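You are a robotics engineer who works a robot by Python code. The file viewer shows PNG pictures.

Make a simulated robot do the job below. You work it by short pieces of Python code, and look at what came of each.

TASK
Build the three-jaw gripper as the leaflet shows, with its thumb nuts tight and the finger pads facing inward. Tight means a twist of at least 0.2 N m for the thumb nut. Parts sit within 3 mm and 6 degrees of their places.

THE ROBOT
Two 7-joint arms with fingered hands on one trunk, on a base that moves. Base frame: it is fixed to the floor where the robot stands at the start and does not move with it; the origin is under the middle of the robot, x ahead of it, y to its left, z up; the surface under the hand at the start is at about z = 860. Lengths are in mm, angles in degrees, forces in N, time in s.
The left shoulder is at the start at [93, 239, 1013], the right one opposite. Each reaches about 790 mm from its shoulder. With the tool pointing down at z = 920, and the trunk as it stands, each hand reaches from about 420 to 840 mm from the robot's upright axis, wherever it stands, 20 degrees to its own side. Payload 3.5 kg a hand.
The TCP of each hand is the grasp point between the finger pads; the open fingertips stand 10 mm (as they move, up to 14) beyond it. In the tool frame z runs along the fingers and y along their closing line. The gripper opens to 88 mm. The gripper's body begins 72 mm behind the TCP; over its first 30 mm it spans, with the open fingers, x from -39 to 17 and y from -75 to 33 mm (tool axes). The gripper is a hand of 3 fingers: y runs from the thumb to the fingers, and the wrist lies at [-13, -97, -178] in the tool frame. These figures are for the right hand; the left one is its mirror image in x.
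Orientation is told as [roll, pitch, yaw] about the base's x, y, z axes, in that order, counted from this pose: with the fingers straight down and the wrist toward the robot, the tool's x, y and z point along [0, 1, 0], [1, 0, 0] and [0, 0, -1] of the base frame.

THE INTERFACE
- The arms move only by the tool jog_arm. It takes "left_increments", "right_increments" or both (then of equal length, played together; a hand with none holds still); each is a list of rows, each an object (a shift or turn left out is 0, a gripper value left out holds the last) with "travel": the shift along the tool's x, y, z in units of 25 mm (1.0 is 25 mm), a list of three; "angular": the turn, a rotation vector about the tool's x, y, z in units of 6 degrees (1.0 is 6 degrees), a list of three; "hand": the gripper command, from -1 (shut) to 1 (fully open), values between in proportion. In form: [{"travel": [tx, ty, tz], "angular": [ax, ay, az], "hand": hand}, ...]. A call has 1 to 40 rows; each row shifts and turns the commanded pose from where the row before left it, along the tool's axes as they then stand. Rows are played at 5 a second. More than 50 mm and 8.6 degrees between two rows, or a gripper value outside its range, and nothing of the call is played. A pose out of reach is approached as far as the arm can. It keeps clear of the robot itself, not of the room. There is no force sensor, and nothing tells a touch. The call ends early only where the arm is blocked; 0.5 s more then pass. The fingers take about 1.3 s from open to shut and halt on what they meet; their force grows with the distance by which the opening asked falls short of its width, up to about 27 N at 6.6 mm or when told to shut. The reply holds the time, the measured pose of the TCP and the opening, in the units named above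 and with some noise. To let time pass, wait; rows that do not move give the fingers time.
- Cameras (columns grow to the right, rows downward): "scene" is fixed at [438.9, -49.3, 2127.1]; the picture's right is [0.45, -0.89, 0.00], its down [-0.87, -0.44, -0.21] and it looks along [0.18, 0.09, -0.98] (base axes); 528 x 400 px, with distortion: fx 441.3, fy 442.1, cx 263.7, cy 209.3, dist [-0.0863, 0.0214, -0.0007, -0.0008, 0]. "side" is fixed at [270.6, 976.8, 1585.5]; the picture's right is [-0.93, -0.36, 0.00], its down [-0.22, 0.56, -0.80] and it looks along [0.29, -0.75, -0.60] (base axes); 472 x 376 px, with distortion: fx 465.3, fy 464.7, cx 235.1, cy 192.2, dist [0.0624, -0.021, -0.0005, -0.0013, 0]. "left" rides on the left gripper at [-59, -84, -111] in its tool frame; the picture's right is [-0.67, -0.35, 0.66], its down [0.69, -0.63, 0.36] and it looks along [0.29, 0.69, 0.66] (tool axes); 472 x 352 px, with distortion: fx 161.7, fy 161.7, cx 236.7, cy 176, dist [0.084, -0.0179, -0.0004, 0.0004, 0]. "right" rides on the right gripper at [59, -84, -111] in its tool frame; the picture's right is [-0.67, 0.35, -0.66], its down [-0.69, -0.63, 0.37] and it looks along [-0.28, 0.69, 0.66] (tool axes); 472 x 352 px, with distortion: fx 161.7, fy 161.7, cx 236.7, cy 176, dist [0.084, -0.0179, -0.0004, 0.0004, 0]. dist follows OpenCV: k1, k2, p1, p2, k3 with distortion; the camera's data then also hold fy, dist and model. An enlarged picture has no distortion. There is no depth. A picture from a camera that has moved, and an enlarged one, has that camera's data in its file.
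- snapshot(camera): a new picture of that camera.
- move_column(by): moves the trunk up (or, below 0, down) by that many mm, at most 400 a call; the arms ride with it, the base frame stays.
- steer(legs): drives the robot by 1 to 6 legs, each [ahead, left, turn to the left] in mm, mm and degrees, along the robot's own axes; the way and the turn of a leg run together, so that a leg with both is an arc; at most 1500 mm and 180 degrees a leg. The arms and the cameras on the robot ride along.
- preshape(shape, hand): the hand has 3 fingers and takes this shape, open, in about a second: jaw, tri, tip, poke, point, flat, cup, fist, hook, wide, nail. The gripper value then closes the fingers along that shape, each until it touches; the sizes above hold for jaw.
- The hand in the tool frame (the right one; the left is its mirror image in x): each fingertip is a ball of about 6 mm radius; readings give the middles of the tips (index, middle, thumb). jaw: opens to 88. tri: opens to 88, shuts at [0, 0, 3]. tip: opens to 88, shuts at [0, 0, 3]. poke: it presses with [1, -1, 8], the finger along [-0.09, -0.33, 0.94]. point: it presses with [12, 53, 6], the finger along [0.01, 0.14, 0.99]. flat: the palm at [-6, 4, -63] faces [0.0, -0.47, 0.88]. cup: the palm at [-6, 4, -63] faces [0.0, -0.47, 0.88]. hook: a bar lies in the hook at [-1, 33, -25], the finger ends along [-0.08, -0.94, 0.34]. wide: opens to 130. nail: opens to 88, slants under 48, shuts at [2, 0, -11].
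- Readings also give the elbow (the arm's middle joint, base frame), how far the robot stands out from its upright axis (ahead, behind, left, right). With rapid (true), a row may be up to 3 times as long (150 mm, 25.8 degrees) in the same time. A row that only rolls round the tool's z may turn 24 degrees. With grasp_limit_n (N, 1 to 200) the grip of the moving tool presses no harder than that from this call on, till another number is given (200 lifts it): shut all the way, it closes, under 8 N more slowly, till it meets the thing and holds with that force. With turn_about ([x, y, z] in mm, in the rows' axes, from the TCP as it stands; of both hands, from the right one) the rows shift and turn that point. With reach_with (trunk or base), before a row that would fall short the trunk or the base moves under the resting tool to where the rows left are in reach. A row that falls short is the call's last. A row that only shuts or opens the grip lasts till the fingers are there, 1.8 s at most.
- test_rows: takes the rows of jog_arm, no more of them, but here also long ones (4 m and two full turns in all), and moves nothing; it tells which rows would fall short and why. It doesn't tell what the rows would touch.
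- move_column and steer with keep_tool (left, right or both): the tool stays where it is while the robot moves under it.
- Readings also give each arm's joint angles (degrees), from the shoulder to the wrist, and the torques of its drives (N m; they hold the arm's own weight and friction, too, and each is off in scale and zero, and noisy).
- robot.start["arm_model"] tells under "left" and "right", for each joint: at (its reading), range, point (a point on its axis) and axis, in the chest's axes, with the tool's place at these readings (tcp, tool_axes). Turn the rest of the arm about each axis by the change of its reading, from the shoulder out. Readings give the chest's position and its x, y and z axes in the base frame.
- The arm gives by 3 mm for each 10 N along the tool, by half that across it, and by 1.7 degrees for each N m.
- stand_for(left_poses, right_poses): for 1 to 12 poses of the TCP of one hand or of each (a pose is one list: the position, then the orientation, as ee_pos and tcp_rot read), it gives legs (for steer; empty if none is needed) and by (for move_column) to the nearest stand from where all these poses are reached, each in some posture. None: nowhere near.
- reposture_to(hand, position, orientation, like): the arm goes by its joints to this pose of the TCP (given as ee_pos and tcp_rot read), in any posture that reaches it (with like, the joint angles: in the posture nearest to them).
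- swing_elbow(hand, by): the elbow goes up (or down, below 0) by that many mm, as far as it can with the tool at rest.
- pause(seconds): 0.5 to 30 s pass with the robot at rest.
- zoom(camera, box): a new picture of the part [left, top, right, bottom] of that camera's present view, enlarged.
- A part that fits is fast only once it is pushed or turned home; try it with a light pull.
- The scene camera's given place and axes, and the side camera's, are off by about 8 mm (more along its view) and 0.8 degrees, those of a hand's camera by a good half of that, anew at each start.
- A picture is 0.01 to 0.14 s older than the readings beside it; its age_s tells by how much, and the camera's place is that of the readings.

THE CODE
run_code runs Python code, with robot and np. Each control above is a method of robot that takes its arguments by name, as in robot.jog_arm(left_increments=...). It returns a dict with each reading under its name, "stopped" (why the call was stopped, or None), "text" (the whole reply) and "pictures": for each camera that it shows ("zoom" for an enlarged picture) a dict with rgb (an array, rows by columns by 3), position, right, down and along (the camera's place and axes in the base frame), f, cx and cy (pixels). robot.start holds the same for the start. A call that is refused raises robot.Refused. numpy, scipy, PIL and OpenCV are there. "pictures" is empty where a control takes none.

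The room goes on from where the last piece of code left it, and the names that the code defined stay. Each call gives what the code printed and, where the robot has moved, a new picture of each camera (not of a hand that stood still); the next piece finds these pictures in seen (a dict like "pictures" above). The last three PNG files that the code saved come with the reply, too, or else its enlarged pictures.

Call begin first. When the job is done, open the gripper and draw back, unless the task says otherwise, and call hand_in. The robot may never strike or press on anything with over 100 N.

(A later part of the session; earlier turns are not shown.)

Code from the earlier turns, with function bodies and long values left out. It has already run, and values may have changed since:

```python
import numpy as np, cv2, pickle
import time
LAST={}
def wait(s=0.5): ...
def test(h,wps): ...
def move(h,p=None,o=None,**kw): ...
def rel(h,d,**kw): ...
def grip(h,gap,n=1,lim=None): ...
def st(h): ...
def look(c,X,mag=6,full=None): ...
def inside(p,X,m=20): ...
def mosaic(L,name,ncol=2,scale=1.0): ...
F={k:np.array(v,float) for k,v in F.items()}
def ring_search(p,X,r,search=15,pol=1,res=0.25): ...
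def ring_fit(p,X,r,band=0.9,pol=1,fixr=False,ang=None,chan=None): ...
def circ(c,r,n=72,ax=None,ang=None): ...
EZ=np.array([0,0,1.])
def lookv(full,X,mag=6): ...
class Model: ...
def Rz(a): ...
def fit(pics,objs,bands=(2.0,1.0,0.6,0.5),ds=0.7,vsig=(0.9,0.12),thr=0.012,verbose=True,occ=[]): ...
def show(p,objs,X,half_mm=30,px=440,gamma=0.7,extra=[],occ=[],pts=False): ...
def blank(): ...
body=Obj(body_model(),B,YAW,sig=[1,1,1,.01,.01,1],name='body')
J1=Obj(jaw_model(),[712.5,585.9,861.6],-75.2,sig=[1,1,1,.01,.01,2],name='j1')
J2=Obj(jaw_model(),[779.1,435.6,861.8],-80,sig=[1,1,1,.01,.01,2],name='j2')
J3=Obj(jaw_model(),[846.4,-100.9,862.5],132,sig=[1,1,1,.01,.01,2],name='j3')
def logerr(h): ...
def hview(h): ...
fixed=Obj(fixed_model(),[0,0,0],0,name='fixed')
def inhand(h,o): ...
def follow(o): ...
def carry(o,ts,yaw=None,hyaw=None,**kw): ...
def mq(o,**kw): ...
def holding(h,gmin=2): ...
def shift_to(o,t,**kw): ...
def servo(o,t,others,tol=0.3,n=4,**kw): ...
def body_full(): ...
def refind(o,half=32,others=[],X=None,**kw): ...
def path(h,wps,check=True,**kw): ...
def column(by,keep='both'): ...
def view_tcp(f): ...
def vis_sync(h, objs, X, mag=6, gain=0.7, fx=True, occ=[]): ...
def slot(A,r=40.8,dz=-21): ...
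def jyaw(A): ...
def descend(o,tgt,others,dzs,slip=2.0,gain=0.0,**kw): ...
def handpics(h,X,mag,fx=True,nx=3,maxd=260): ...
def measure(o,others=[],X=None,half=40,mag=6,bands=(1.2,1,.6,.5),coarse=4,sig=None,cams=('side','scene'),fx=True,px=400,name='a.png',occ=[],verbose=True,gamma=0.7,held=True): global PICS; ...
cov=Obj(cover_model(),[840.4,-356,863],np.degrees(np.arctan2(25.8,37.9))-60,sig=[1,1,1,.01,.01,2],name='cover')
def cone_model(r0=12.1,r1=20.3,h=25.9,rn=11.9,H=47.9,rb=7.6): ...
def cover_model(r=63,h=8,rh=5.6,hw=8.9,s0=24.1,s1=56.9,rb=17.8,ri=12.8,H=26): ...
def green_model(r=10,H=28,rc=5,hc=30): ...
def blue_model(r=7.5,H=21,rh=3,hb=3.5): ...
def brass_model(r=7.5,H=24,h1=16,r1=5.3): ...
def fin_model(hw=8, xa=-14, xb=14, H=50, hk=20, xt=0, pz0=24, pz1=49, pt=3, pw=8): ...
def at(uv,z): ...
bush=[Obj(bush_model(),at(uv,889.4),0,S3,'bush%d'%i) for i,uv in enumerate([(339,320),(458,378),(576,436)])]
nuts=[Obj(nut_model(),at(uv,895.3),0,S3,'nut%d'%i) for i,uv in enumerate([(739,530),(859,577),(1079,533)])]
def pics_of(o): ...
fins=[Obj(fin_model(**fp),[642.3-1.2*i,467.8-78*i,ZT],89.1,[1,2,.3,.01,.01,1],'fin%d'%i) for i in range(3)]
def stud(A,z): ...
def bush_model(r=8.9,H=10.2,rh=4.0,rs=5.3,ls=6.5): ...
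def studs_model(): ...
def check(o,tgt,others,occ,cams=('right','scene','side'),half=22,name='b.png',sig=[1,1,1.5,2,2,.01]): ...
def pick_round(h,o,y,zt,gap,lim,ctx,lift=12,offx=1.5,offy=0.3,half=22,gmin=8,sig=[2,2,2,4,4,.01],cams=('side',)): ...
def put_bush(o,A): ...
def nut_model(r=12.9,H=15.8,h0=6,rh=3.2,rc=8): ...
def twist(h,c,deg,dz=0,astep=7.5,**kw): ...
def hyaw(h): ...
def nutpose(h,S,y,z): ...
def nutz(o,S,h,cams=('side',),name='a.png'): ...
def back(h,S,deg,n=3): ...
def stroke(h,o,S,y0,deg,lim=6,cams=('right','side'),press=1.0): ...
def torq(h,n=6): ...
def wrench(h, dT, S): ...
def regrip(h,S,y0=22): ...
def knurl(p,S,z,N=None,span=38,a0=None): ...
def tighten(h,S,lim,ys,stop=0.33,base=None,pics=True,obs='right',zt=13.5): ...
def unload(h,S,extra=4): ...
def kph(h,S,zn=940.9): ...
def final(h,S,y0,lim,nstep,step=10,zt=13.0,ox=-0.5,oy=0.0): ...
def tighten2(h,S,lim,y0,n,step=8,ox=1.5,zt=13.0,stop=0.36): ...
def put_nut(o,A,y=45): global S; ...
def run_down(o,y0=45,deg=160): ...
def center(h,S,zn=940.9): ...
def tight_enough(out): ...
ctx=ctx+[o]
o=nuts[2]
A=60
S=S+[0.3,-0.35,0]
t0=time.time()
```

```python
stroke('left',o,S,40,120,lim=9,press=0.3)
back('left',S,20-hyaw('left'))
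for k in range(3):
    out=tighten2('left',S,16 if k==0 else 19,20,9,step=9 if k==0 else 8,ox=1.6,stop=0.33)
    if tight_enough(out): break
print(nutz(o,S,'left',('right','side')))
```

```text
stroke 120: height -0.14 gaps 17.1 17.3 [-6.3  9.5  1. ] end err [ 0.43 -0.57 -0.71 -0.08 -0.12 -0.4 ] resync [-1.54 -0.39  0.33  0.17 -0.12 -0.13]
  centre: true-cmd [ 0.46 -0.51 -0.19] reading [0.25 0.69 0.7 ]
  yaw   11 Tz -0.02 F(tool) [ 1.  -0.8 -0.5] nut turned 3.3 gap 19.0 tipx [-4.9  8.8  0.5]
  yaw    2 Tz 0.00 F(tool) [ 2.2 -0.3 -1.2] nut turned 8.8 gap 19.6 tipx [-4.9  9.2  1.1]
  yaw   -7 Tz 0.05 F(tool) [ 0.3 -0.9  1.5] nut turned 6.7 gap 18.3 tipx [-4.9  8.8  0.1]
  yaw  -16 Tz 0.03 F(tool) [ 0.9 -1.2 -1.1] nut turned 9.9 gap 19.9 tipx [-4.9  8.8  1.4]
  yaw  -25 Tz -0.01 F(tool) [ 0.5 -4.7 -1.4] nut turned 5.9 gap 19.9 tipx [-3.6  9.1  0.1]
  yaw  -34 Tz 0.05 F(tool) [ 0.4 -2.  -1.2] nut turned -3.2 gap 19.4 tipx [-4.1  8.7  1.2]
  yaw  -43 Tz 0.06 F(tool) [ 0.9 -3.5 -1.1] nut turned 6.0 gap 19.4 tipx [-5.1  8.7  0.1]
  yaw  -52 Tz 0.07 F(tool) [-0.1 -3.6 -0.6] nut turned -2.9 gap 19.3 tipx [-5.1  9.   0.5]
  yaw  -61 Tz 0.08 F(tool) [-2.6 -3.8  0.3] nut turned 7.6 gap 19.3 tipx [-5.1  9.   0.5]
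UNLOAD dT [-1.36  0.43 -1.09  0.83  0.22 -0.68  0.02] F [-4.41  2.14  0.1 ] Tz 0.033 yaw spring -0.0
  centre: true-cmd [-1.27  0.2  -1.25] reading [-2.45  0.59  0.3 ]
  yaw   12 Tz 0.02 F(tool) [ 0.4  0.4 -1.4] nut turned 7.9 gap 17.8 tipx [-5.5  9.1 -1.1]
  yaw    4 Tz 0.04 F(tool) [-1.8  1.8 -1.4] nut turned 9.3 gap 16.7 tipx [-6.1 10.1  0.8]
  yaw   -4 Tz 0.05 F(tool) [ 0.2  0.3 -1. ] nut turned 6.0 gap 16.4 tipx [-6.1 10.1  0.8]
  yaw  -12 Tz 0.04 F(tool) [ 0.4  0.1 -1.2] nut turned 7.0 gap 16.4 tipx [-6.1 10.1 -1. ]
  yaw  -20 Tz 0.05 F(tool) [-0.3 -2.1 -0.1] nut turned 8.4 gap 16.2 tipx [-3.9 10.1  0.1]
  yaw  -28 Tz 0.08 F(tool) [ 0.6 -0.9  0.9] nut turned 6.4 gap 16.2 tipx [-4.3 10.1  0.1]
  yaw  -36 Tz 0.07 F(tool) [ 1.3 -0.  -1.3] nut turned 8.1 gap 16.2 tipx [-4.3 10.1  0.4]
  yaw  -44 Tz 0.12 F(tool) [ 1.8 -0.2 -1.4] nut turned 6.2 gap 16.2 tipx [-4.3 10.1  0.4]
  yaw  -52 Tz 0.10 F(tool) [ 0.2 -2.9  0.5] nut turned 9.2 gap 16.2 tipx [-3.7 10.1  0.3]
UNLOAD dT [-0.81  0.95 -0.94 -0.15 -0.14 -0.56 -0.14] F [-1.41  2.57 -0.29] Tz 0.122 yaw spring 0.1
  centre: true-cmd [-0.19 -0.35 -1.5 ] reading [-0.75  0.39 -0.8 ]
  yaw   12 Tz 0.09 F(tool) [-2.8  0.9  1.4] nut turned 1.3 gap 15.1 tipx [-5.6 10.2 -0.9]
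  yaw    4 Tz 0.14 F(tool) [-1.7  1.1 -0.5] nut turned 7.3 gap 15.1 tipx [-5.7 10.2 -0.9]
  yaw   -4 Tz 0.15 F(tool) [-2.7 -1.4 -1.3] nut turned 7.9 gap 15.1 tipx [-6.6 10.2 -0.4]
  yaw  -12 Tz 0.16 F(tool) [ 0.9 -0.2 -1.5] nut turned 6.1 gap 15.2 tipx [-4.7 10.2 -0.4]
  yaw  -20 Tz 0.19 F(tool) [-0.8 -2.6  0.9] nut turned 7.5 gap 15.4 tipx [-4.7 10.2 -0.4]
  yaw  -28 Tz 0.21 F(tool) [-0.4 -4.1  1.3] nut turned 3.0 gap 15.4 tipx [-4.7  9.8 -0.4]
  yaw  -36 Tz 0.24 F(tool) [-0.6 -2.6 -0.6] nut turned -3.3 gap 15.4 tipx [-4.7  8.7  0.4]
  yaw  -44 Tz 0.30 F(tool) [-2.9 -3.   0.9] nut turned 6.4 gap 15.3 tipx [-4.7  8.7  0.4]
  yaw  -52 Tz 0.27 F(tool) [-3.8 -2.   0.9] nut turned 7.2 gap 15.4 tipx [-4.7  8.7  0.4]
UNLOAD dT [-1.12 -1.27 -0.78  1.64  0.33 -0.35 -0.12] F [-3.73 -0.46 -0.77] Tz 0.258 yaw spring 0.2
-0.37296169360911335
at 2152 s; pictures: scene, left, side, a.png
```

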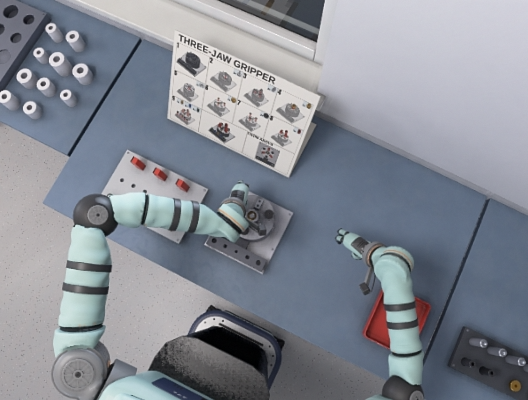

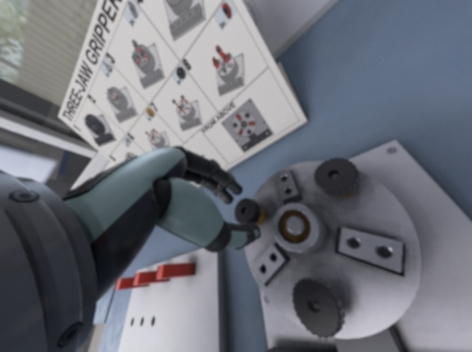

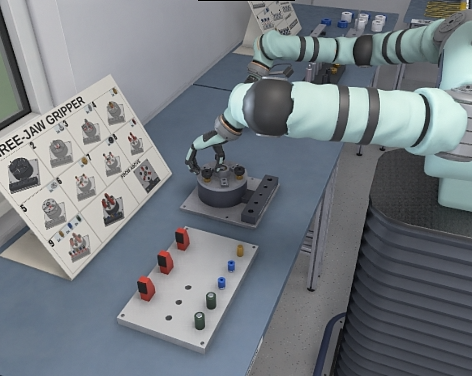

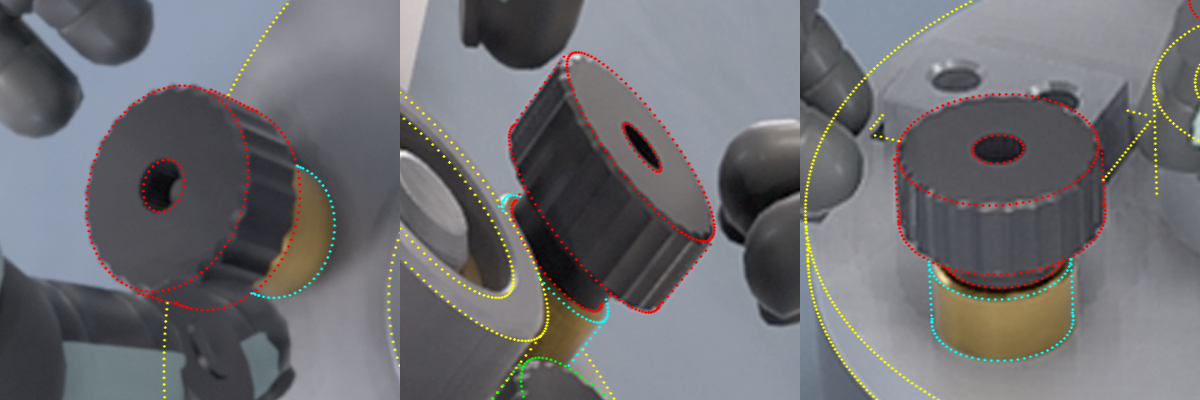

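```python
print('stud 60'); out=tighten2('left',S,19,20,6,step=8,ox=1.6,stop=0.33)
o.t=np.array([S[0],S[1],940.7]); o.R=np.eye(3); o.sig=None; ctx=ctx+[o]
for A,dS in[(180,[0.1,-0.15,0]),(300,[0,0,0])]:
    S=stud(A,941.1)+dS; rel('left',[0,0,25],step=10); move('left',*nutpose('left',S,20,985)); move('left',*nutpose('left',S,20,962),step=6)
    print('stud',A); out=tighten2('left',S,19,20,4,step=8,ox=1.6,stop=0.31)
rel('left',[0,0,30],step=10); blank()
```

```text
stud 60
  centre: true-cmd [-0.78 -0.47 -0.31] reading [-0.75 -0.21  0.8 ]
  yaw   12 Tz 0.11 F(tool) [-2.2  0.2  1.6] nut turned 0.3 gap 18.1 tipx [-4.4  9.2 -1. ]
  yaw    4 Tz 0.28 F(tool) [-2.2  1.3 -1.1] nut turned 3.7 gap 18.0 tipx [-4.4  9.2 -0.6]
  yaw   -4 Tz 0.11 F(tool) [-7.6 -5.   1.1] nut turned 4.6 gap 15.0 tipx [-6.4  9.1 10.4]
UNLOAD dT [-0.48 -5.07  1.04  3.83  1.06  1.65  0.16] F [-5.5  -7.71 -1.02] Tz 0.029 yaw spring -0.2
stud 180
  centre: true-cmd [ 0.71  0.41 -0.63] reading [-0.68 -0.08 -0.7 ]
  yaw   12 Tz 0.05 F(tool) [-2.   0.2 -1.7] nut turned -3.3 gap 15.7 tipx [-3.5 10.  -0.9]
  yaw    4 Tz 0.31 F(tool) [-3.8 -1.5  0.1] nut turned 3.5 gap 15.4 tipx [-3.9 10.2  2.3]
  yaw   -4 Tz 0.16 F(tool) [-5.5  0.5 -1.1] nut turned -2.4 gap 15.8 tipx [-6.3 10.4 -1. ]
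  yaw  -12 Tz 0.30 F(tool) [-2.5 -1.  -1.8] nut turned -0.6 gap 16.4 tipx [-6.9 10.1 -1. ]
UNLOAD dT [ 0.72 -1.44  1.02  1.31  0.06  0.59 -0.1 ] F [-2.03 -2.38  1.68] Tz 0.232 yaw spring 0.3
stud 300
  centre: true-cmd [-0.48  0.72 -0.98] reading [-0.09  0.91 -2.  ]
  yaw   12 Tz 0.05 F(tool) [ 1.6 -2.2 -2.7] nut turned -0.7 gap 15.2 tipx [-3.4  9.9 -0.2]
  yaw    4 Tz 0.13 F(tool) [ 1.6 -1.6 -1.2] nut turned 0.5 gap 15.6 tipx [-3.4  8.9 -1.7]
  yaw   -4 Tz 0.28 F(tool) [ 0.8 -4.  -1.9] nut turned 0.6 gap 15.7 tipx [-3.4 10.2  0. ]
  yaw  -12 Tz 0.12 F(tool) [-10.   -7.8  -0.4] nut turned -1.1 gap 12.0 tipx [-5.1  8.9 10.2]
UNLOAD dT [-0.44 -6.68  1.53  5.33  1.52  2.06  0.18] F [-9.57 -8.42  0.27] Tz 0.077 yaw spring 0.3
at 2303 s; pictures: scene, left, side, z.png
```

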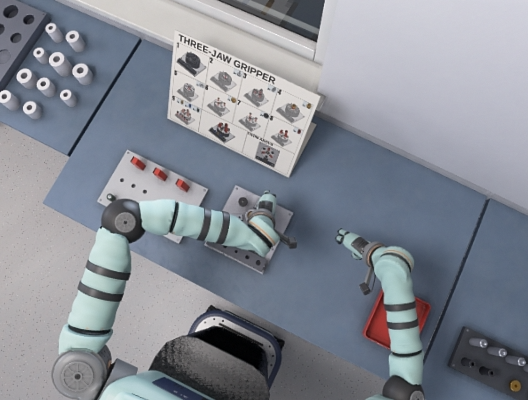

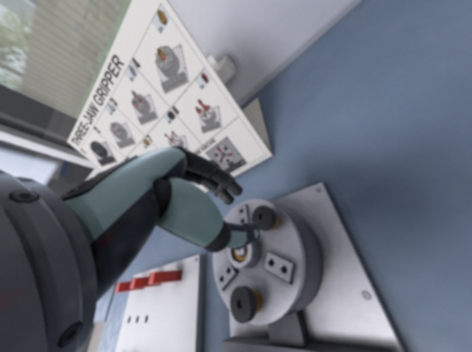

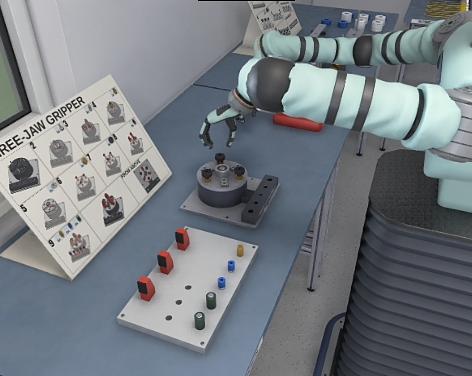

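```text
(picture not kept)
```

```python
move('left',[620,280,1030],0); logerr('left'); st('left'); print(LAST['left_elbow'])
def T1(h,w): return test(h,w).split('\n')[0][:230]
def seq(p,y0,y1): return [(p,y) for y in np.linspace(y0,y1,int(abs(y1-y0)/50)+2)[1:]]
for A,y in[(240,-31),(120,-151),(0,89),(0,-91),(120,29)]:
    p=slot(A,41.5,0)+[0,0,14+40]; print(A,y,T1('left',seq(p+40*EZ,0,y)+[(p,y)]))
for i in range(3):
    p=fins[i].t+40*EZ
    for y in(-181,179): print('fin',i,y,T1('left',seq(p+70*EZ,0,y)+[(p,y)]))
```

```text
left pos [ 619.3  280.5 1029.9] rpy [-0.  -0.1 -0.1] err [-0.7  0.5 -0.1 -0.  -0.1 -0.1] gap 32.5 tips [[-4.7, 21.6, 3.7], [8.3, 22.1, 3.8], [-0.2, -22.9, 2.0]] q [90, 82, -93, 116, 77, -61, 84]
[321.1, 482.5, 1298.4]
240 -31 every row is in reach
120 -151 every row is in reach
0 89 every row is in reach
0 -91 every row is in reach
120 29 every row is in reach
fin 0 -181 left hand would fall short: row 9, 10, 11, 12, 13, 14, 15, 16, 17, 18 (row 9: joint 5 at its end (1 is at the shoulder); short by 2.0 mm and 12.0 degrees; the last pose is in reach with the trunk moved by -200.0 mm; with reach_wit
fin 0 179 left hand would fall short: row 12, 13, 14, 15 (row 12: joint 7 at its end (1 is at the shoulder); short by 0.0 mm and 10.0 degrees; the last pose is in reach with the trunk moved by -200.0 mm; with reach_with the robot looks for 
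fin 1 -181 left hand would fall short: row 12, 13, 14, 15, 16, 17, 18 (row 12: joint 6 at its end (1 is at the shoulder); short by 3.0 mm and 6.0 degrees; the last pose is in reach with the trunk moved by -150.0 mm; with reach_with the robot
fin 1 179 left hand would fall short: row 11, 12, 13, 14 (row 11: joint 7 at its end (1 is at the shoulder); short by 2.0 mm and 4.0 degrees; the last pose is in reach with the trunk moved by -150.0 mm; with reach_with the robot looks for a
fin 2 -181 left hand would fall short: row 13, 14, 15, 16, 17 (row 13: joint 5 at its end (1 is at the shoulder); short by 2.0 mm and 11.0 degrees; another posture of the arm reaches the last pose; with reach_with the robot looks for a place
fin 2 179 left hand would fall short: row 11, 12, 13, 14 (row 11: joint 7 at its end (1 is at the shoulder); short by 0.0 mm and 9.0 degrees; another posture of the arm reaches the last pose; with reach_with the robot looks for a place from
at 2307 s; pictures: scene, left, side
```

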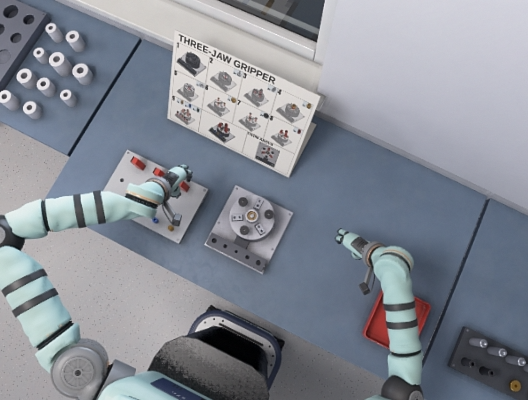

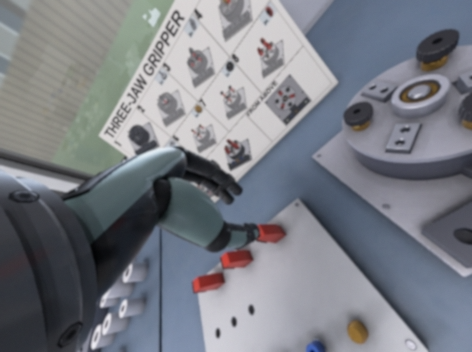

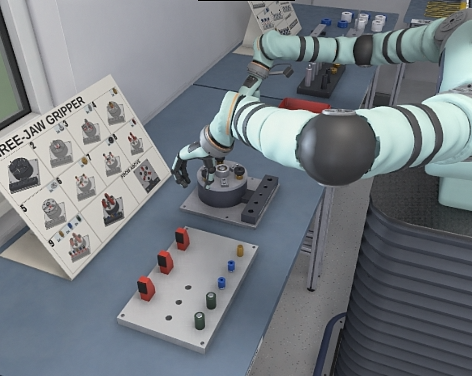

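```python
lib=r'''
def pick_fin(o,lim=7,lift=16):
    y=o.yaw()-90; G=o.w([0.2,0,32]); grip('left',32); o.zc=25
    path('left',[(G+85*EZ,y),(G+32*EZ,y)]); logerr('left')
    move('left',G+10*EZ,y,step=6); vis_sync('left',[o],o.w([0,0,25]),gain=0.8,mag=4)
    move('left',G,y,step=4); z0=o.t[2]
    grip('left',0,lim=lim); wait(0.7); st('left'); inhand('left',o)
    rel('left',[0,0,lift],step=2.5); follow(o); o.sig=[2,2,2,3,3,3]
    measure(o,fx=False,half=40,mag=4.5,cams=('side',),name='c.png',px=400,X=o.w([0,0,18])); print('hp',o.hp,'lifted',o.t[2]-z0); holding('left',7)
    assert abs(o.t[2]-z0-lift)<3.5
'''
open('lib29.py','w').write(lib); exec(lib)
o=fins[2]; pick_fin(o)
```

```text
fin2 [('left', '334/487'), ('left', '89/117')]
   fixed [('left', '27/27'), ('left', '30/32'), ('left', '32/32')]
   view d [ 1.63 -0.59 -0.91 -0.07 -0.06 -0.03]
   true-cmd [-0.94  0.31 -0.74] reading-cmd [-1.42  1.25 -0.01 -0.1   0.    0.26]
left pos [639.2 318.4 910.8] rpy [-0.1  0.  -0.9] err [-0.82  0.35 -0.91 -0.1   0.    0.26] gap 14.7 tips [[-5.1, 11.4, 2.9], [8.9, 12.1, 3.9], [-0.1, -14.8, 2.0]] q [76, 76, -95, 103, 58, -44, 82]
   fin2 [('left', '217/487'), ('side', '377/481')]
   fin2 t=[638.87 316.26 896.17] yaw=89.41 lean=[-1.77  1.25] sd [0.28 0.5  0.51 0.12 0.09 0.18]
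   view d [ 0.12 -0.43 -0.65 -0.11 -0.07  0.06]
hp [-1.81 -1.12 31.54] lifted 16.462038680945284
at 2317 s; pictures: scene, left, side, c.png
```

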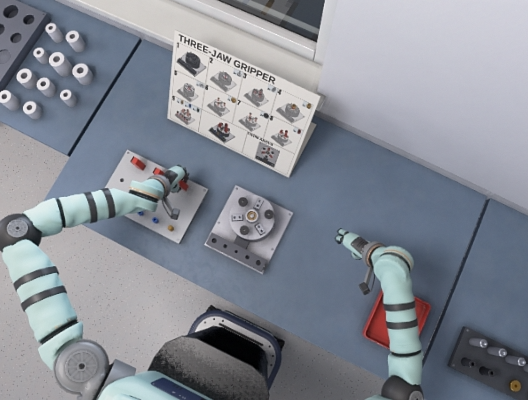

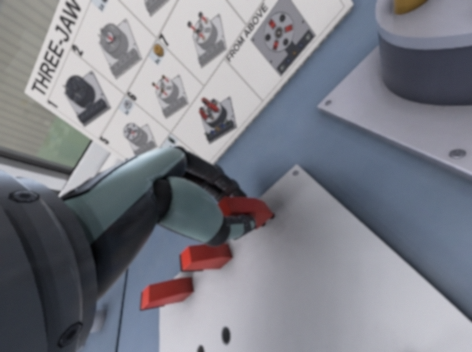

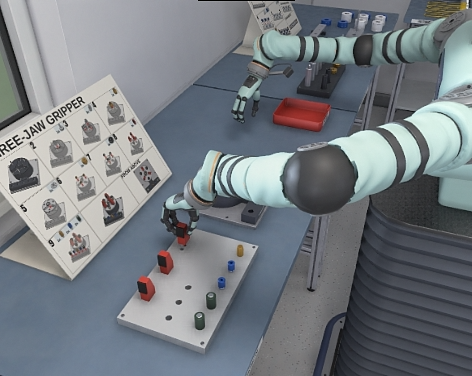

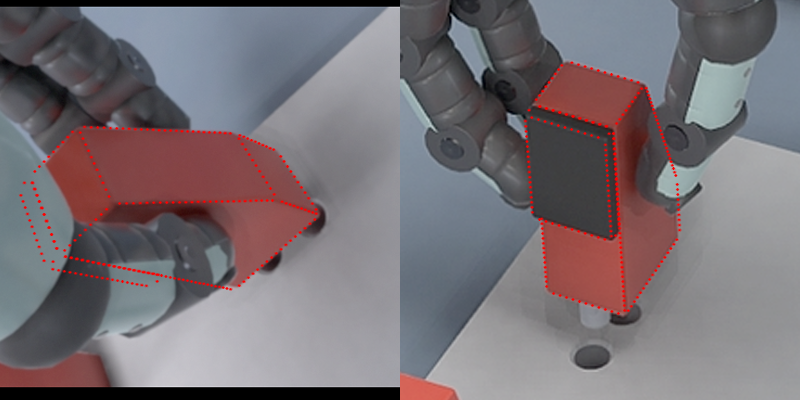

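```python
rel('left',[0,0,85],step=15); follow(o); holding('left',7)
carry(o,[[630,200,980],J1.t*[1,1,0]+980*EZ],yaw=J1.yaw(),step=20); holding('left',7)
move('right',[680,-130,945],68)
carry(o,[J1.t*[1,1,0]+962*EZ],yaw=J1.yaw(),step=6)
def boss_model():
    m=Model(); m.box(-14,13.9,-7.9,7.9,29,34.9); m.ring(3.3,34.9,(7,0)).ring(3.3,34.9,(-7,0)); return m
for j in(J1,J2,J3): j.m=boss_model(); j.R=Rz(j.yaw())
oc=[body]; ctx=[cov]+bush+nuts
J1.sig=[.7,.7,.2,.01,.01,.7]
o.zc=8; kwf=dict(half=30,mag=4,cams=('right','side'))
measure(o,[J1,J2,J3]+ctx,occ=oc,**kwf); st('left')
```

```text
fin2 [('left', '198/487'), ('right', '205/330'), ('side', '313/481'), ('left', '6/12')]
   j1 [('left', '149/222'), ('right', '146/181'), ('side', '90/185'), ('left', '115/174'), ('right', '123/159')]
   j2 [('left', '20/65'), ('side', '56/158')]
   j3 [('right', '39/54'), ('side', '146/208')]
   cover [('left', '537/653'), ('right', '225/375'), ('side', '364/903'), ('left', '47/47'), ('left', '261/274'), ('right', '107/203')]
   bush0 [('left', '4/20'), ('right', '30/71'), ('side', '47/111')]
   bush1 [('left', '1/5'), ('right', '111/121'), ('side', '32/112')]
   bush2 [('left', '6/10'), ('side', '16/84')]
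   nut0 [('left', '45/76'), ('right', '143/274'), ('side', '143/259')]
   nut1 [('left', '31/85'), ('right', '0/9'), ('side', '170/261')]
   nut2 [('left', '24/74'), ('right', '199/276'), ('side', '154/259')]
   fixed [('left', '7/32'), ('side', '32/94'), ('left', '70/129'), ('left', '40/100'), ('left', '60/82'), ('right', '16/32'), ('right', '204/250')]
   fin2 t=[619.7   60.96 962.76] yaw=60.14 lean=[-1.03 -0.96] sd [0.05 0.07 0.05 0.1  0.08 0.14]
   j1 t=[618.97  59.11 902.06] yaw=59.40 lean=[-0. -0.] sd [0.04 0.04 0.03 0.01 0.01 0.17]
   view d [-0.25  0.63  0.04  0.14  0.21 -0.27]
   view d [ 1.12 -1.62  1.11  0.11  0.07  0.17]
left pos [621.6  59.2 994.4] rpy [  1.    1.7 -31.5] err [ 1.26 -0.09  0.88 -0.24  0.03 -0.09] gap 12.6 tips [[-4.7, 11.2, 3.8], [9.0, 11.4, 3.7], [-0.3, -14.7, 2.9]] q [94, 51, -92, 106, 78, -56, 72]
at 2327 s; pictures: scene, right, left, side, a.png
```

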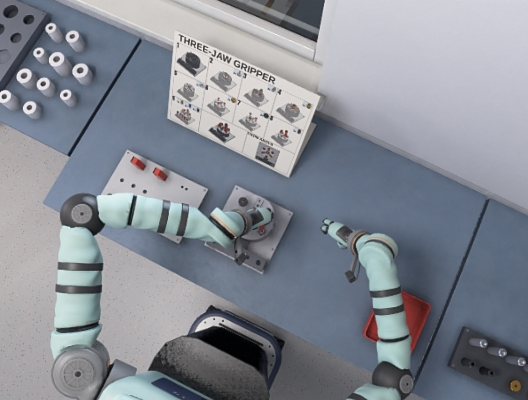

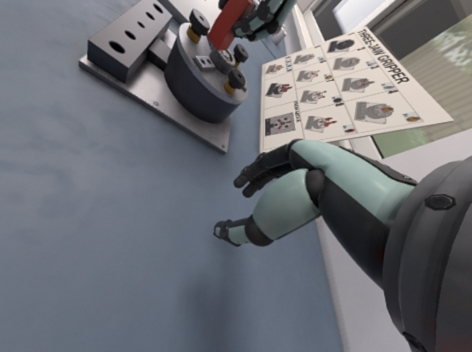

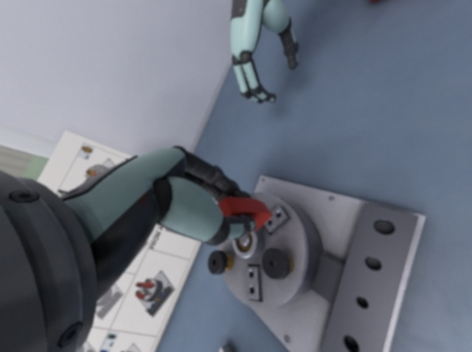

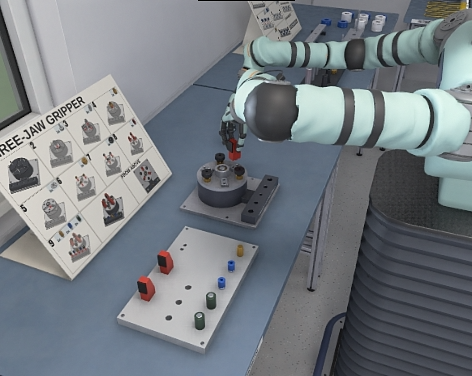

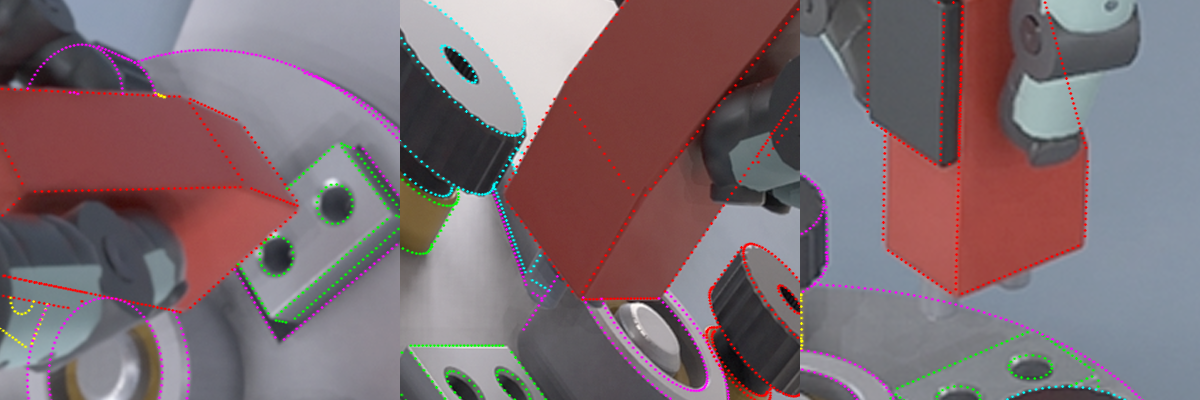

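```python
t0_=np.array([640.02,317.85,879.2]); R0_=Rz(88.84); pz=look('scene',t0_); pq=look('side',t0_); PX=[]
for sx in(-7,7):
    X,s=ring_search(pz,t0_+R0_@[sx,0,0],3.5,4); X,rr,e,fr=ring_fit(pz,X,3.5); print(R0_.T@(X-t0_),rr,fr); PX.append((R0_.T@(X-t0_))[0])
xc=float(np.mean(PX)); print(xc,PX[1]-PX[0])
pins=[circ(o.w([xc+sx,0,-9]),2.5,ax=o.R[:,2]) for sx in(-7,7)]
X=o.w([0,0,-3]); mosaic([show(PICS[2],[],X,16,500,gamma=1),show(PICS[2],[],X,16,500,extra=pins,gamma=1),show(PICS[1],[],X,16,500,extra=pins,gamma=0.8)],'a.png',3)
```

```text
[-5.26  0.19  0.  ] 3.726439355643637 0.8555555555555555
[8.65 0.24 0.  ] 3.7116728856306405 0.9666666666666667
1.694054069595401 13.918000254931624
at 2327 s; pictures: a.png
```

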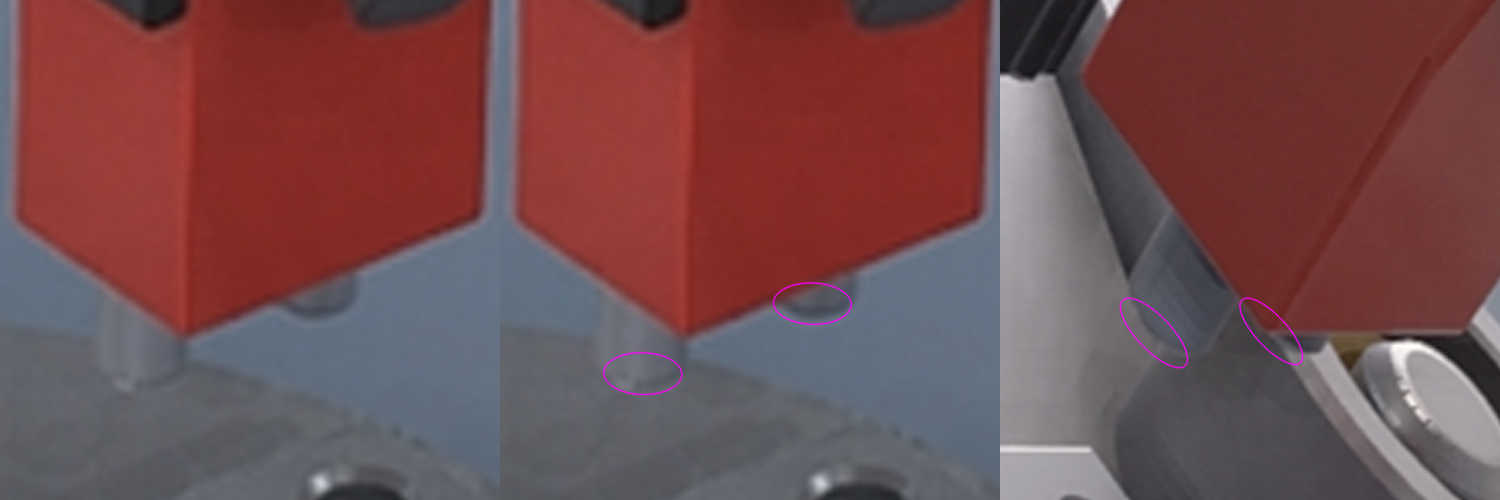

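```python
def fin_model2():
    m=fin_model(hw=8.75,xa=-12.1-1.7,xb=12.85-1.7,H=50.85,hk=15.65,xt=-0.85-1.7,pz0=23.55,pz1=50.6,pt=3.45,pw=8.4)
    for sx in(-7,7): m.cyl(2.85,-8,0.2,c=(sx,0)).ring(2.2,-8.8,(sx,0))
    return m
for f_ in fins: f_.m=fin_model2(); f_.t=f_.w([1.7,0,0])
inhand('left',o)
def seat(j): return j.w([0,0,34.9])
def align_fin(o,j,others,kwf):
    carry(o,[seat(j)+15*EZ],yaw=j.yaw(),step=5); measure(o,others,occ=oc,verbose=False,**kwf); print(o,j)
    carry(o,[seat(j)+12*EZ],yaw=j.yaw(),step=3); measure(o,others,occ=oc,verbose=False,**kwf); print(o,j)
    for i in range(4):
        shift_to(o,seat(j)+10.3*EZ); measure(o,others,occ=oc,verbose=False,**kwf); d=o.w([0,0,-9])-seat(j); print('  pins off',d,'yaw err %.1f'%((o.yaw()-j.yaw()+180)%360-180),'lean',o.tilt())
        if np.linalg.norm(d[:2])<0.4: break
j=J1; j.sig=[.3,.3,.1,.01,.01,.3]; others=[J1,J2,J3]+ctx; o.zc=6
align_fin(o,j,others,kwf)
descend(o,seat(j),others,[2,2,2.5,2.5,1.5],gain=0.4,slip=2,occ=oc,**kwf)
```

```text
fin2 t=[618.52  58.85 951.81] yaw=58.97 lean=[-0.36 -0.38] j1 t=[619.03  59.18 902.07] yaw=59.46 lean=[-0. -0.]
fin2 t=[619.03  58.77 949.31] yaw=60.02 lean=[ 0.22 -0.14] j1 t=[619.02  59.37 901.98] yaw=59.29 lean=[-0. -0.]
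  pins off [0.47 0.9  0.74] yaw err 1.0 lean [ 0.1  -0.08]
  pins off [0.85 0.23 1.07] yaw err 0.8 lean [ 0.16 -0.09]
  pins off [0.46 0.69 1.73] yaw err 0.1 lean [-0.23 -1.24]
  pins off [0.41 0.57 1.71] yaw err -0.1 lean [-0.29 -1.2 ]
  down: off [-0.68  0.36  8.78] lean [-0.45 -1.14] yaw 58.8 hp [ 3.67 -0.55 30.47] gap 13.7
  down: off [-0.31 -0.26  6.05] lean [-0.57 -0.58] yaw 58.7 hp [ 3.32 -0.19 31.19] gap 13.7
  down: off [-0.27 -0.52  3.95] lean [-0.4   0.18] yaw 57.7 hp [ 2.97 -0.08 30.78] gap 12.5
  down: off [-0.23 -0.55  1.24] lean [-0.14  0.37] yaw 57.2 hp [ 2.73 -0.01 31.  ] gap 13.5
  down: off [-0.29 -0.41  0.93] lean [-0.39  0.1 ] yaw 58.0 hp [ 2.58 -0.14 29.81] gap 14.8
at 2340 s; pictures: scene, left, side, a.png
```

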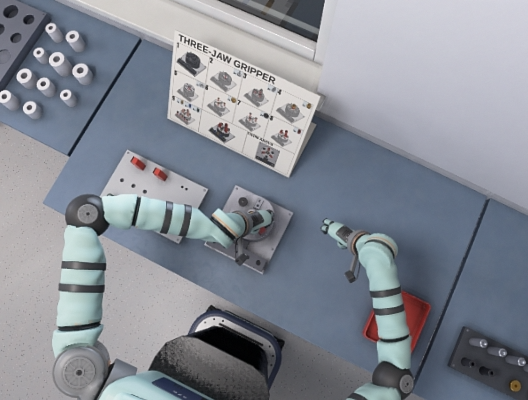

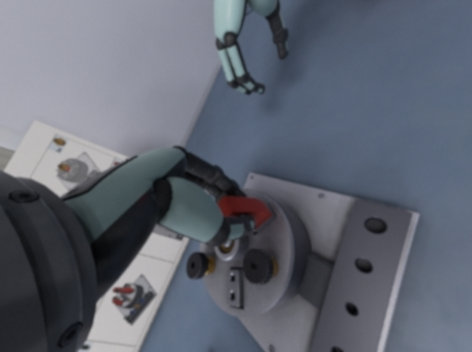

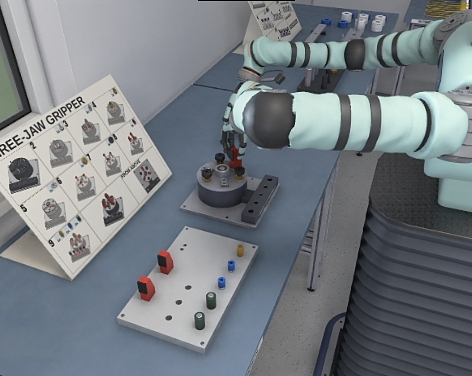

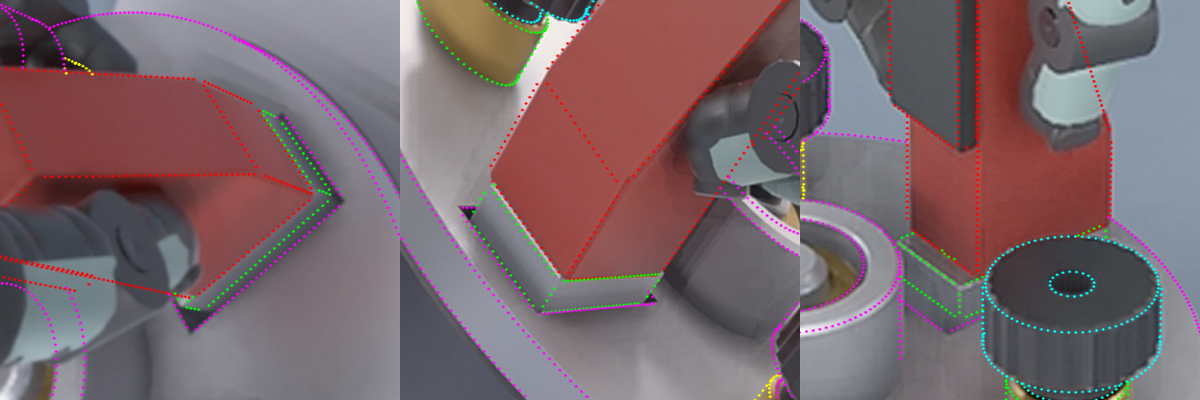

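```python
def hz(o,others,kwf,tgt):
    measure(o,others,occ=oc,verbose=False,coarse=0,bands=(1,.6,.5),**kwf); return o.t-tgt
def push_test(o,others,kwf,tgt,dzs,T0):
    for dz in dzs:
        rel(o.h,[0,0,dz],step=1.5); w,_=wrench(o.h,torq(o.h,2)-T0,o.t); d=hz(o,others,kwf,tgt)
        print('  dz %.1f F %s off %s hp %s gap %s'%(dz,w[:3].round(1),d,o.hp,LAST[o.h+'_finger_gap']))
rel('left',[0,0,1.2]); T0=torq('left',4); grip('left',0,lim=14,n=2); j.sig=None
push_test(o,others,kwf,seat(j),[-2,-1.5,-1.5,-1.5,3,3,2,2],T0)
```

```text
dz -2.0 F [ 0.6 -0.6 -3.2] off [-0.17 -0.12  0.9 ] hp [ 2.52 -0.18 29.02] gap 13.6
  dz -1.5 F [ 0.2 -0.3 -6.6] off [-0.23 -0.2   1.02] hp [ 2.39 -0.25 27.4 ] gap 13.7
  dz -1.5 F [-0.2 -0.4 -8.6] off [-0.24 -0.29  1.14] hp [ 2.3  -0.28 25.78] gap 13.8
  dz -1.5 F [ -0.3  -0.7 -11.3] off [-0.17 -0.21  1.05] hp [ 2.39 -0.32 24.37] gap 13.9
  dz 3.0 F [-0.1 -0.4 -7.2] off [-0.2  -0.19  1.02] hp [ 2.42 -0.23 27.4 ] gap 13.8
  dz 3.0 F [ 0.5 -1.2 -0.4] off [-0.02 -0.23  1.13] hp [ 2.51  0.06 30.28] gap 11.0
  dz 2.0 F [ 0.4 -1.1  3.1] off [ 0.   -0.32  1.27] hp [ 2.47  0.2  32.14] gap 12.3
  dz 2.0 F [ 1.6 -1.3  6.5] off [-0.01 -0.34  1.3 ] hp [ 2.47  0.28 34.11] gap 12.8
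at 2361 s; pictures: scene, side, a.png
```

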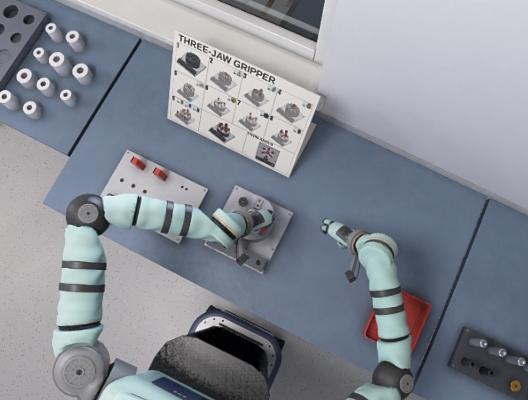

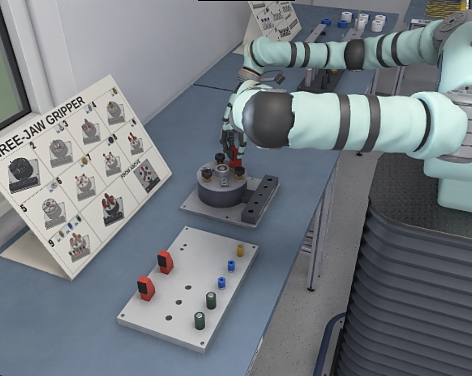

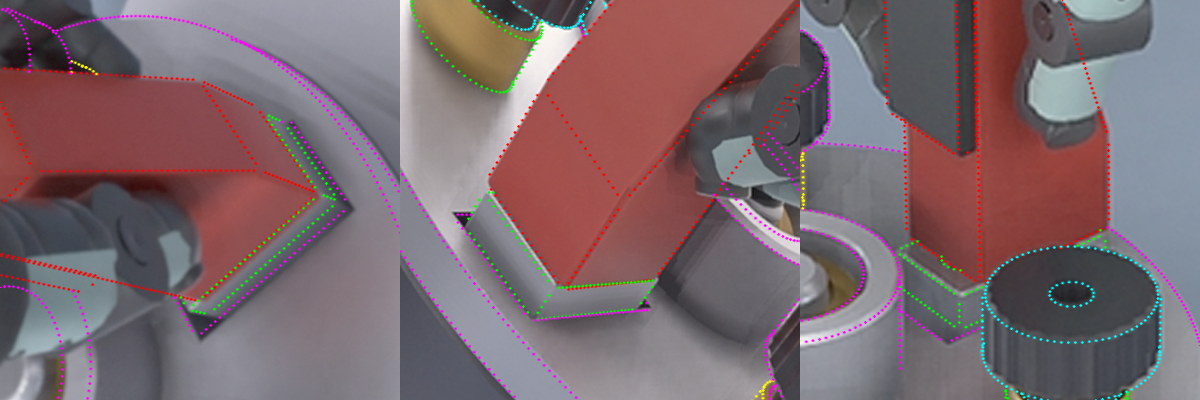

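```python
rel('left',[0,0,-3.5]); grip('left',28); wait(0.5); rel('left',[0,0,55],step=8); logerr('left')
move('left',[600,330,1030],0); logerr('left')
move('right',[690,-60,905],70)
f=hview('right'); X=seat(j); p=lookv(f,X,6); q=look('side',X); ex=[lookv(f,F[k],4) for k in('sNR','h5') if inside(f,F[k],10)]
j.sig=[.3,.3,.3,.01,.01,.3]; o.sig=[1,1,1,1,1,1]
fit([p,q]+ex,[o,j,fixed]+ctx,occ=oc,bands=(1,.6,.5),coarse=2,verbose=False); print(o,j,o.t-seat(j)); j.sig=None
mosaic([show(p,[],X,18,600),show(p,[o,j],X,18,600)],'a.png',2)
```

```text
fin2 t=[618.53  58.88 937.73] yaw=60.39 lean=[ 0.29 -0.23] j1 t=[618.75  59.25 901.94] yaw=59.20 lean=[-0.  0.] [-0.21 -0.36  0.89]
at 2371 s; pictures: scene, right, left, side, a.png
```

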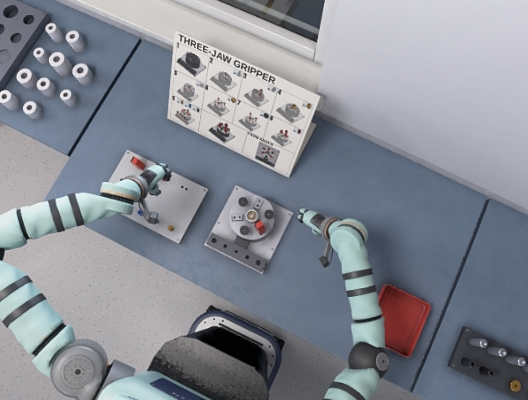

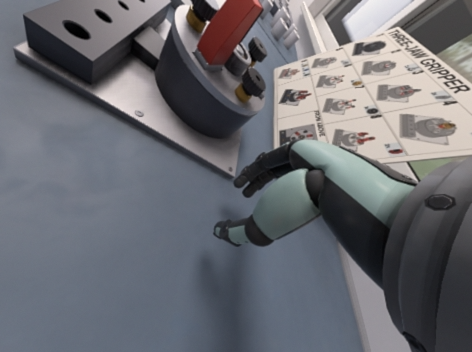

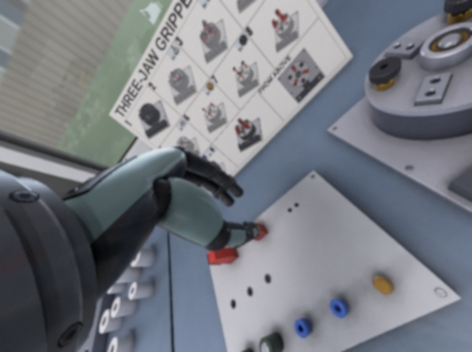

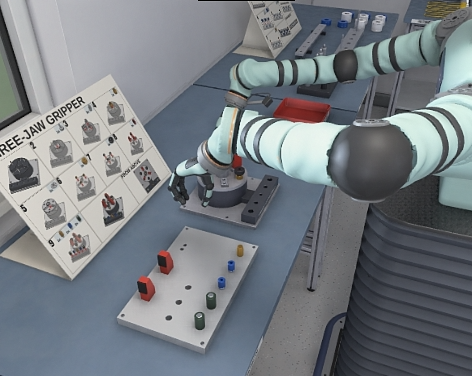

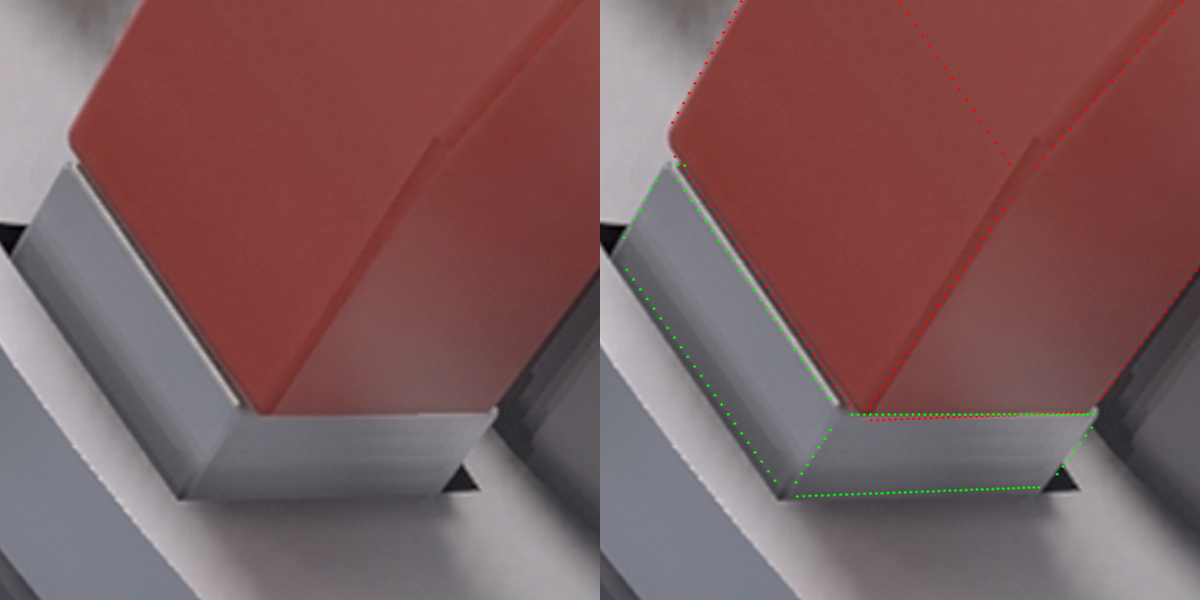

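```python
o.sig=None; placed=[o]
move('right',[660,-210,950],62)
o=fins[1]; pick_fin(o); o.zc=6; j=J2
rel('left',[0,0,105],step=15); follow(o); holding('left',7)
carry(o,[[670,230,1005]],yaw=130,step=20); carry(o,[seat(j)*[1,1,0]+1005*EZ],yaw=j.yaw(),step=15); holding('left',7)
carry(o,[seat(j)+28*EZ],yaw=j.yaw(),step=8)
j.sig=[.7,.7,.2,.01,.01,.7]; others=[J1,J2,J3]+ctx+placed; kwf=dict(half=30,mag=4,cams=('right','side','scene'))
measure(o,others,occ=oc,verbose=False,**kwf); print(o,j,o.t-seat(j)); st('left'); print(LAST['left_elbow'])
```

```text
fin1 [('left', '330/485')]
   fixed [('left', '29/32')]
   view d [ 0.59 -0.27  0.92 -0.08  0.02  0.  ]
   true-cmd [ 0.21  1.59 -0.17] reading-cmd [ 1.48  1.53 -0.9  -0.4   0.01 -0.24]
left pos [642.  396.1 912. ] rpy [-0.3  0.1 -1.3] err [ 0.78  1.43  0.3  -0.3   0.11 -0.14] gap 12.7 tips [[-5.3, 11.5, 2.7], [8.7, 12.3, 4.0], [-0.9, -14.6, 3.6]] q [72, 81, -94, 95, 68, -33, 61]
   fin1 [('left', '247/485'), ('side', '380/494')]
   fin1 t=[639.77 392.94 894.83] yaw=92.18 lean=[-0.53  1.36] sd [0.29 0.46 0.54 0.11 0.1  0.19]
   view d [-0.69 -0.72 -0.08 -0.08  0.02  0.02]
hp [-1.76 -1.41 32.87] lifted 15.127891236874575
fin1 t=[680.09  95.18 966.14] yaw=179.93 lean=[2.94 0.13] j2 t=[681.08  94.25 901.81] yaw=179.40 lean=[-0.  0.] [-0.99  0.94 29.43]
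left pos [680.   96.6 999.8] rpy [ 1.4  0.6 85.2] err [-0.13  0.56  1.83 -0.04  0.05 -0.21] gap 12.4 tips [[-5.3, 11.5, 2.7], [9.4, 10.8, 3.1], [-1.5, -15.0, 2.5]] q [108, 16, -117, 54, 141, -111, 172]
[458.1, 175.8, 1285.4]
at 2396 s; pictures: scene, right, left, side, c.png, a.png
```

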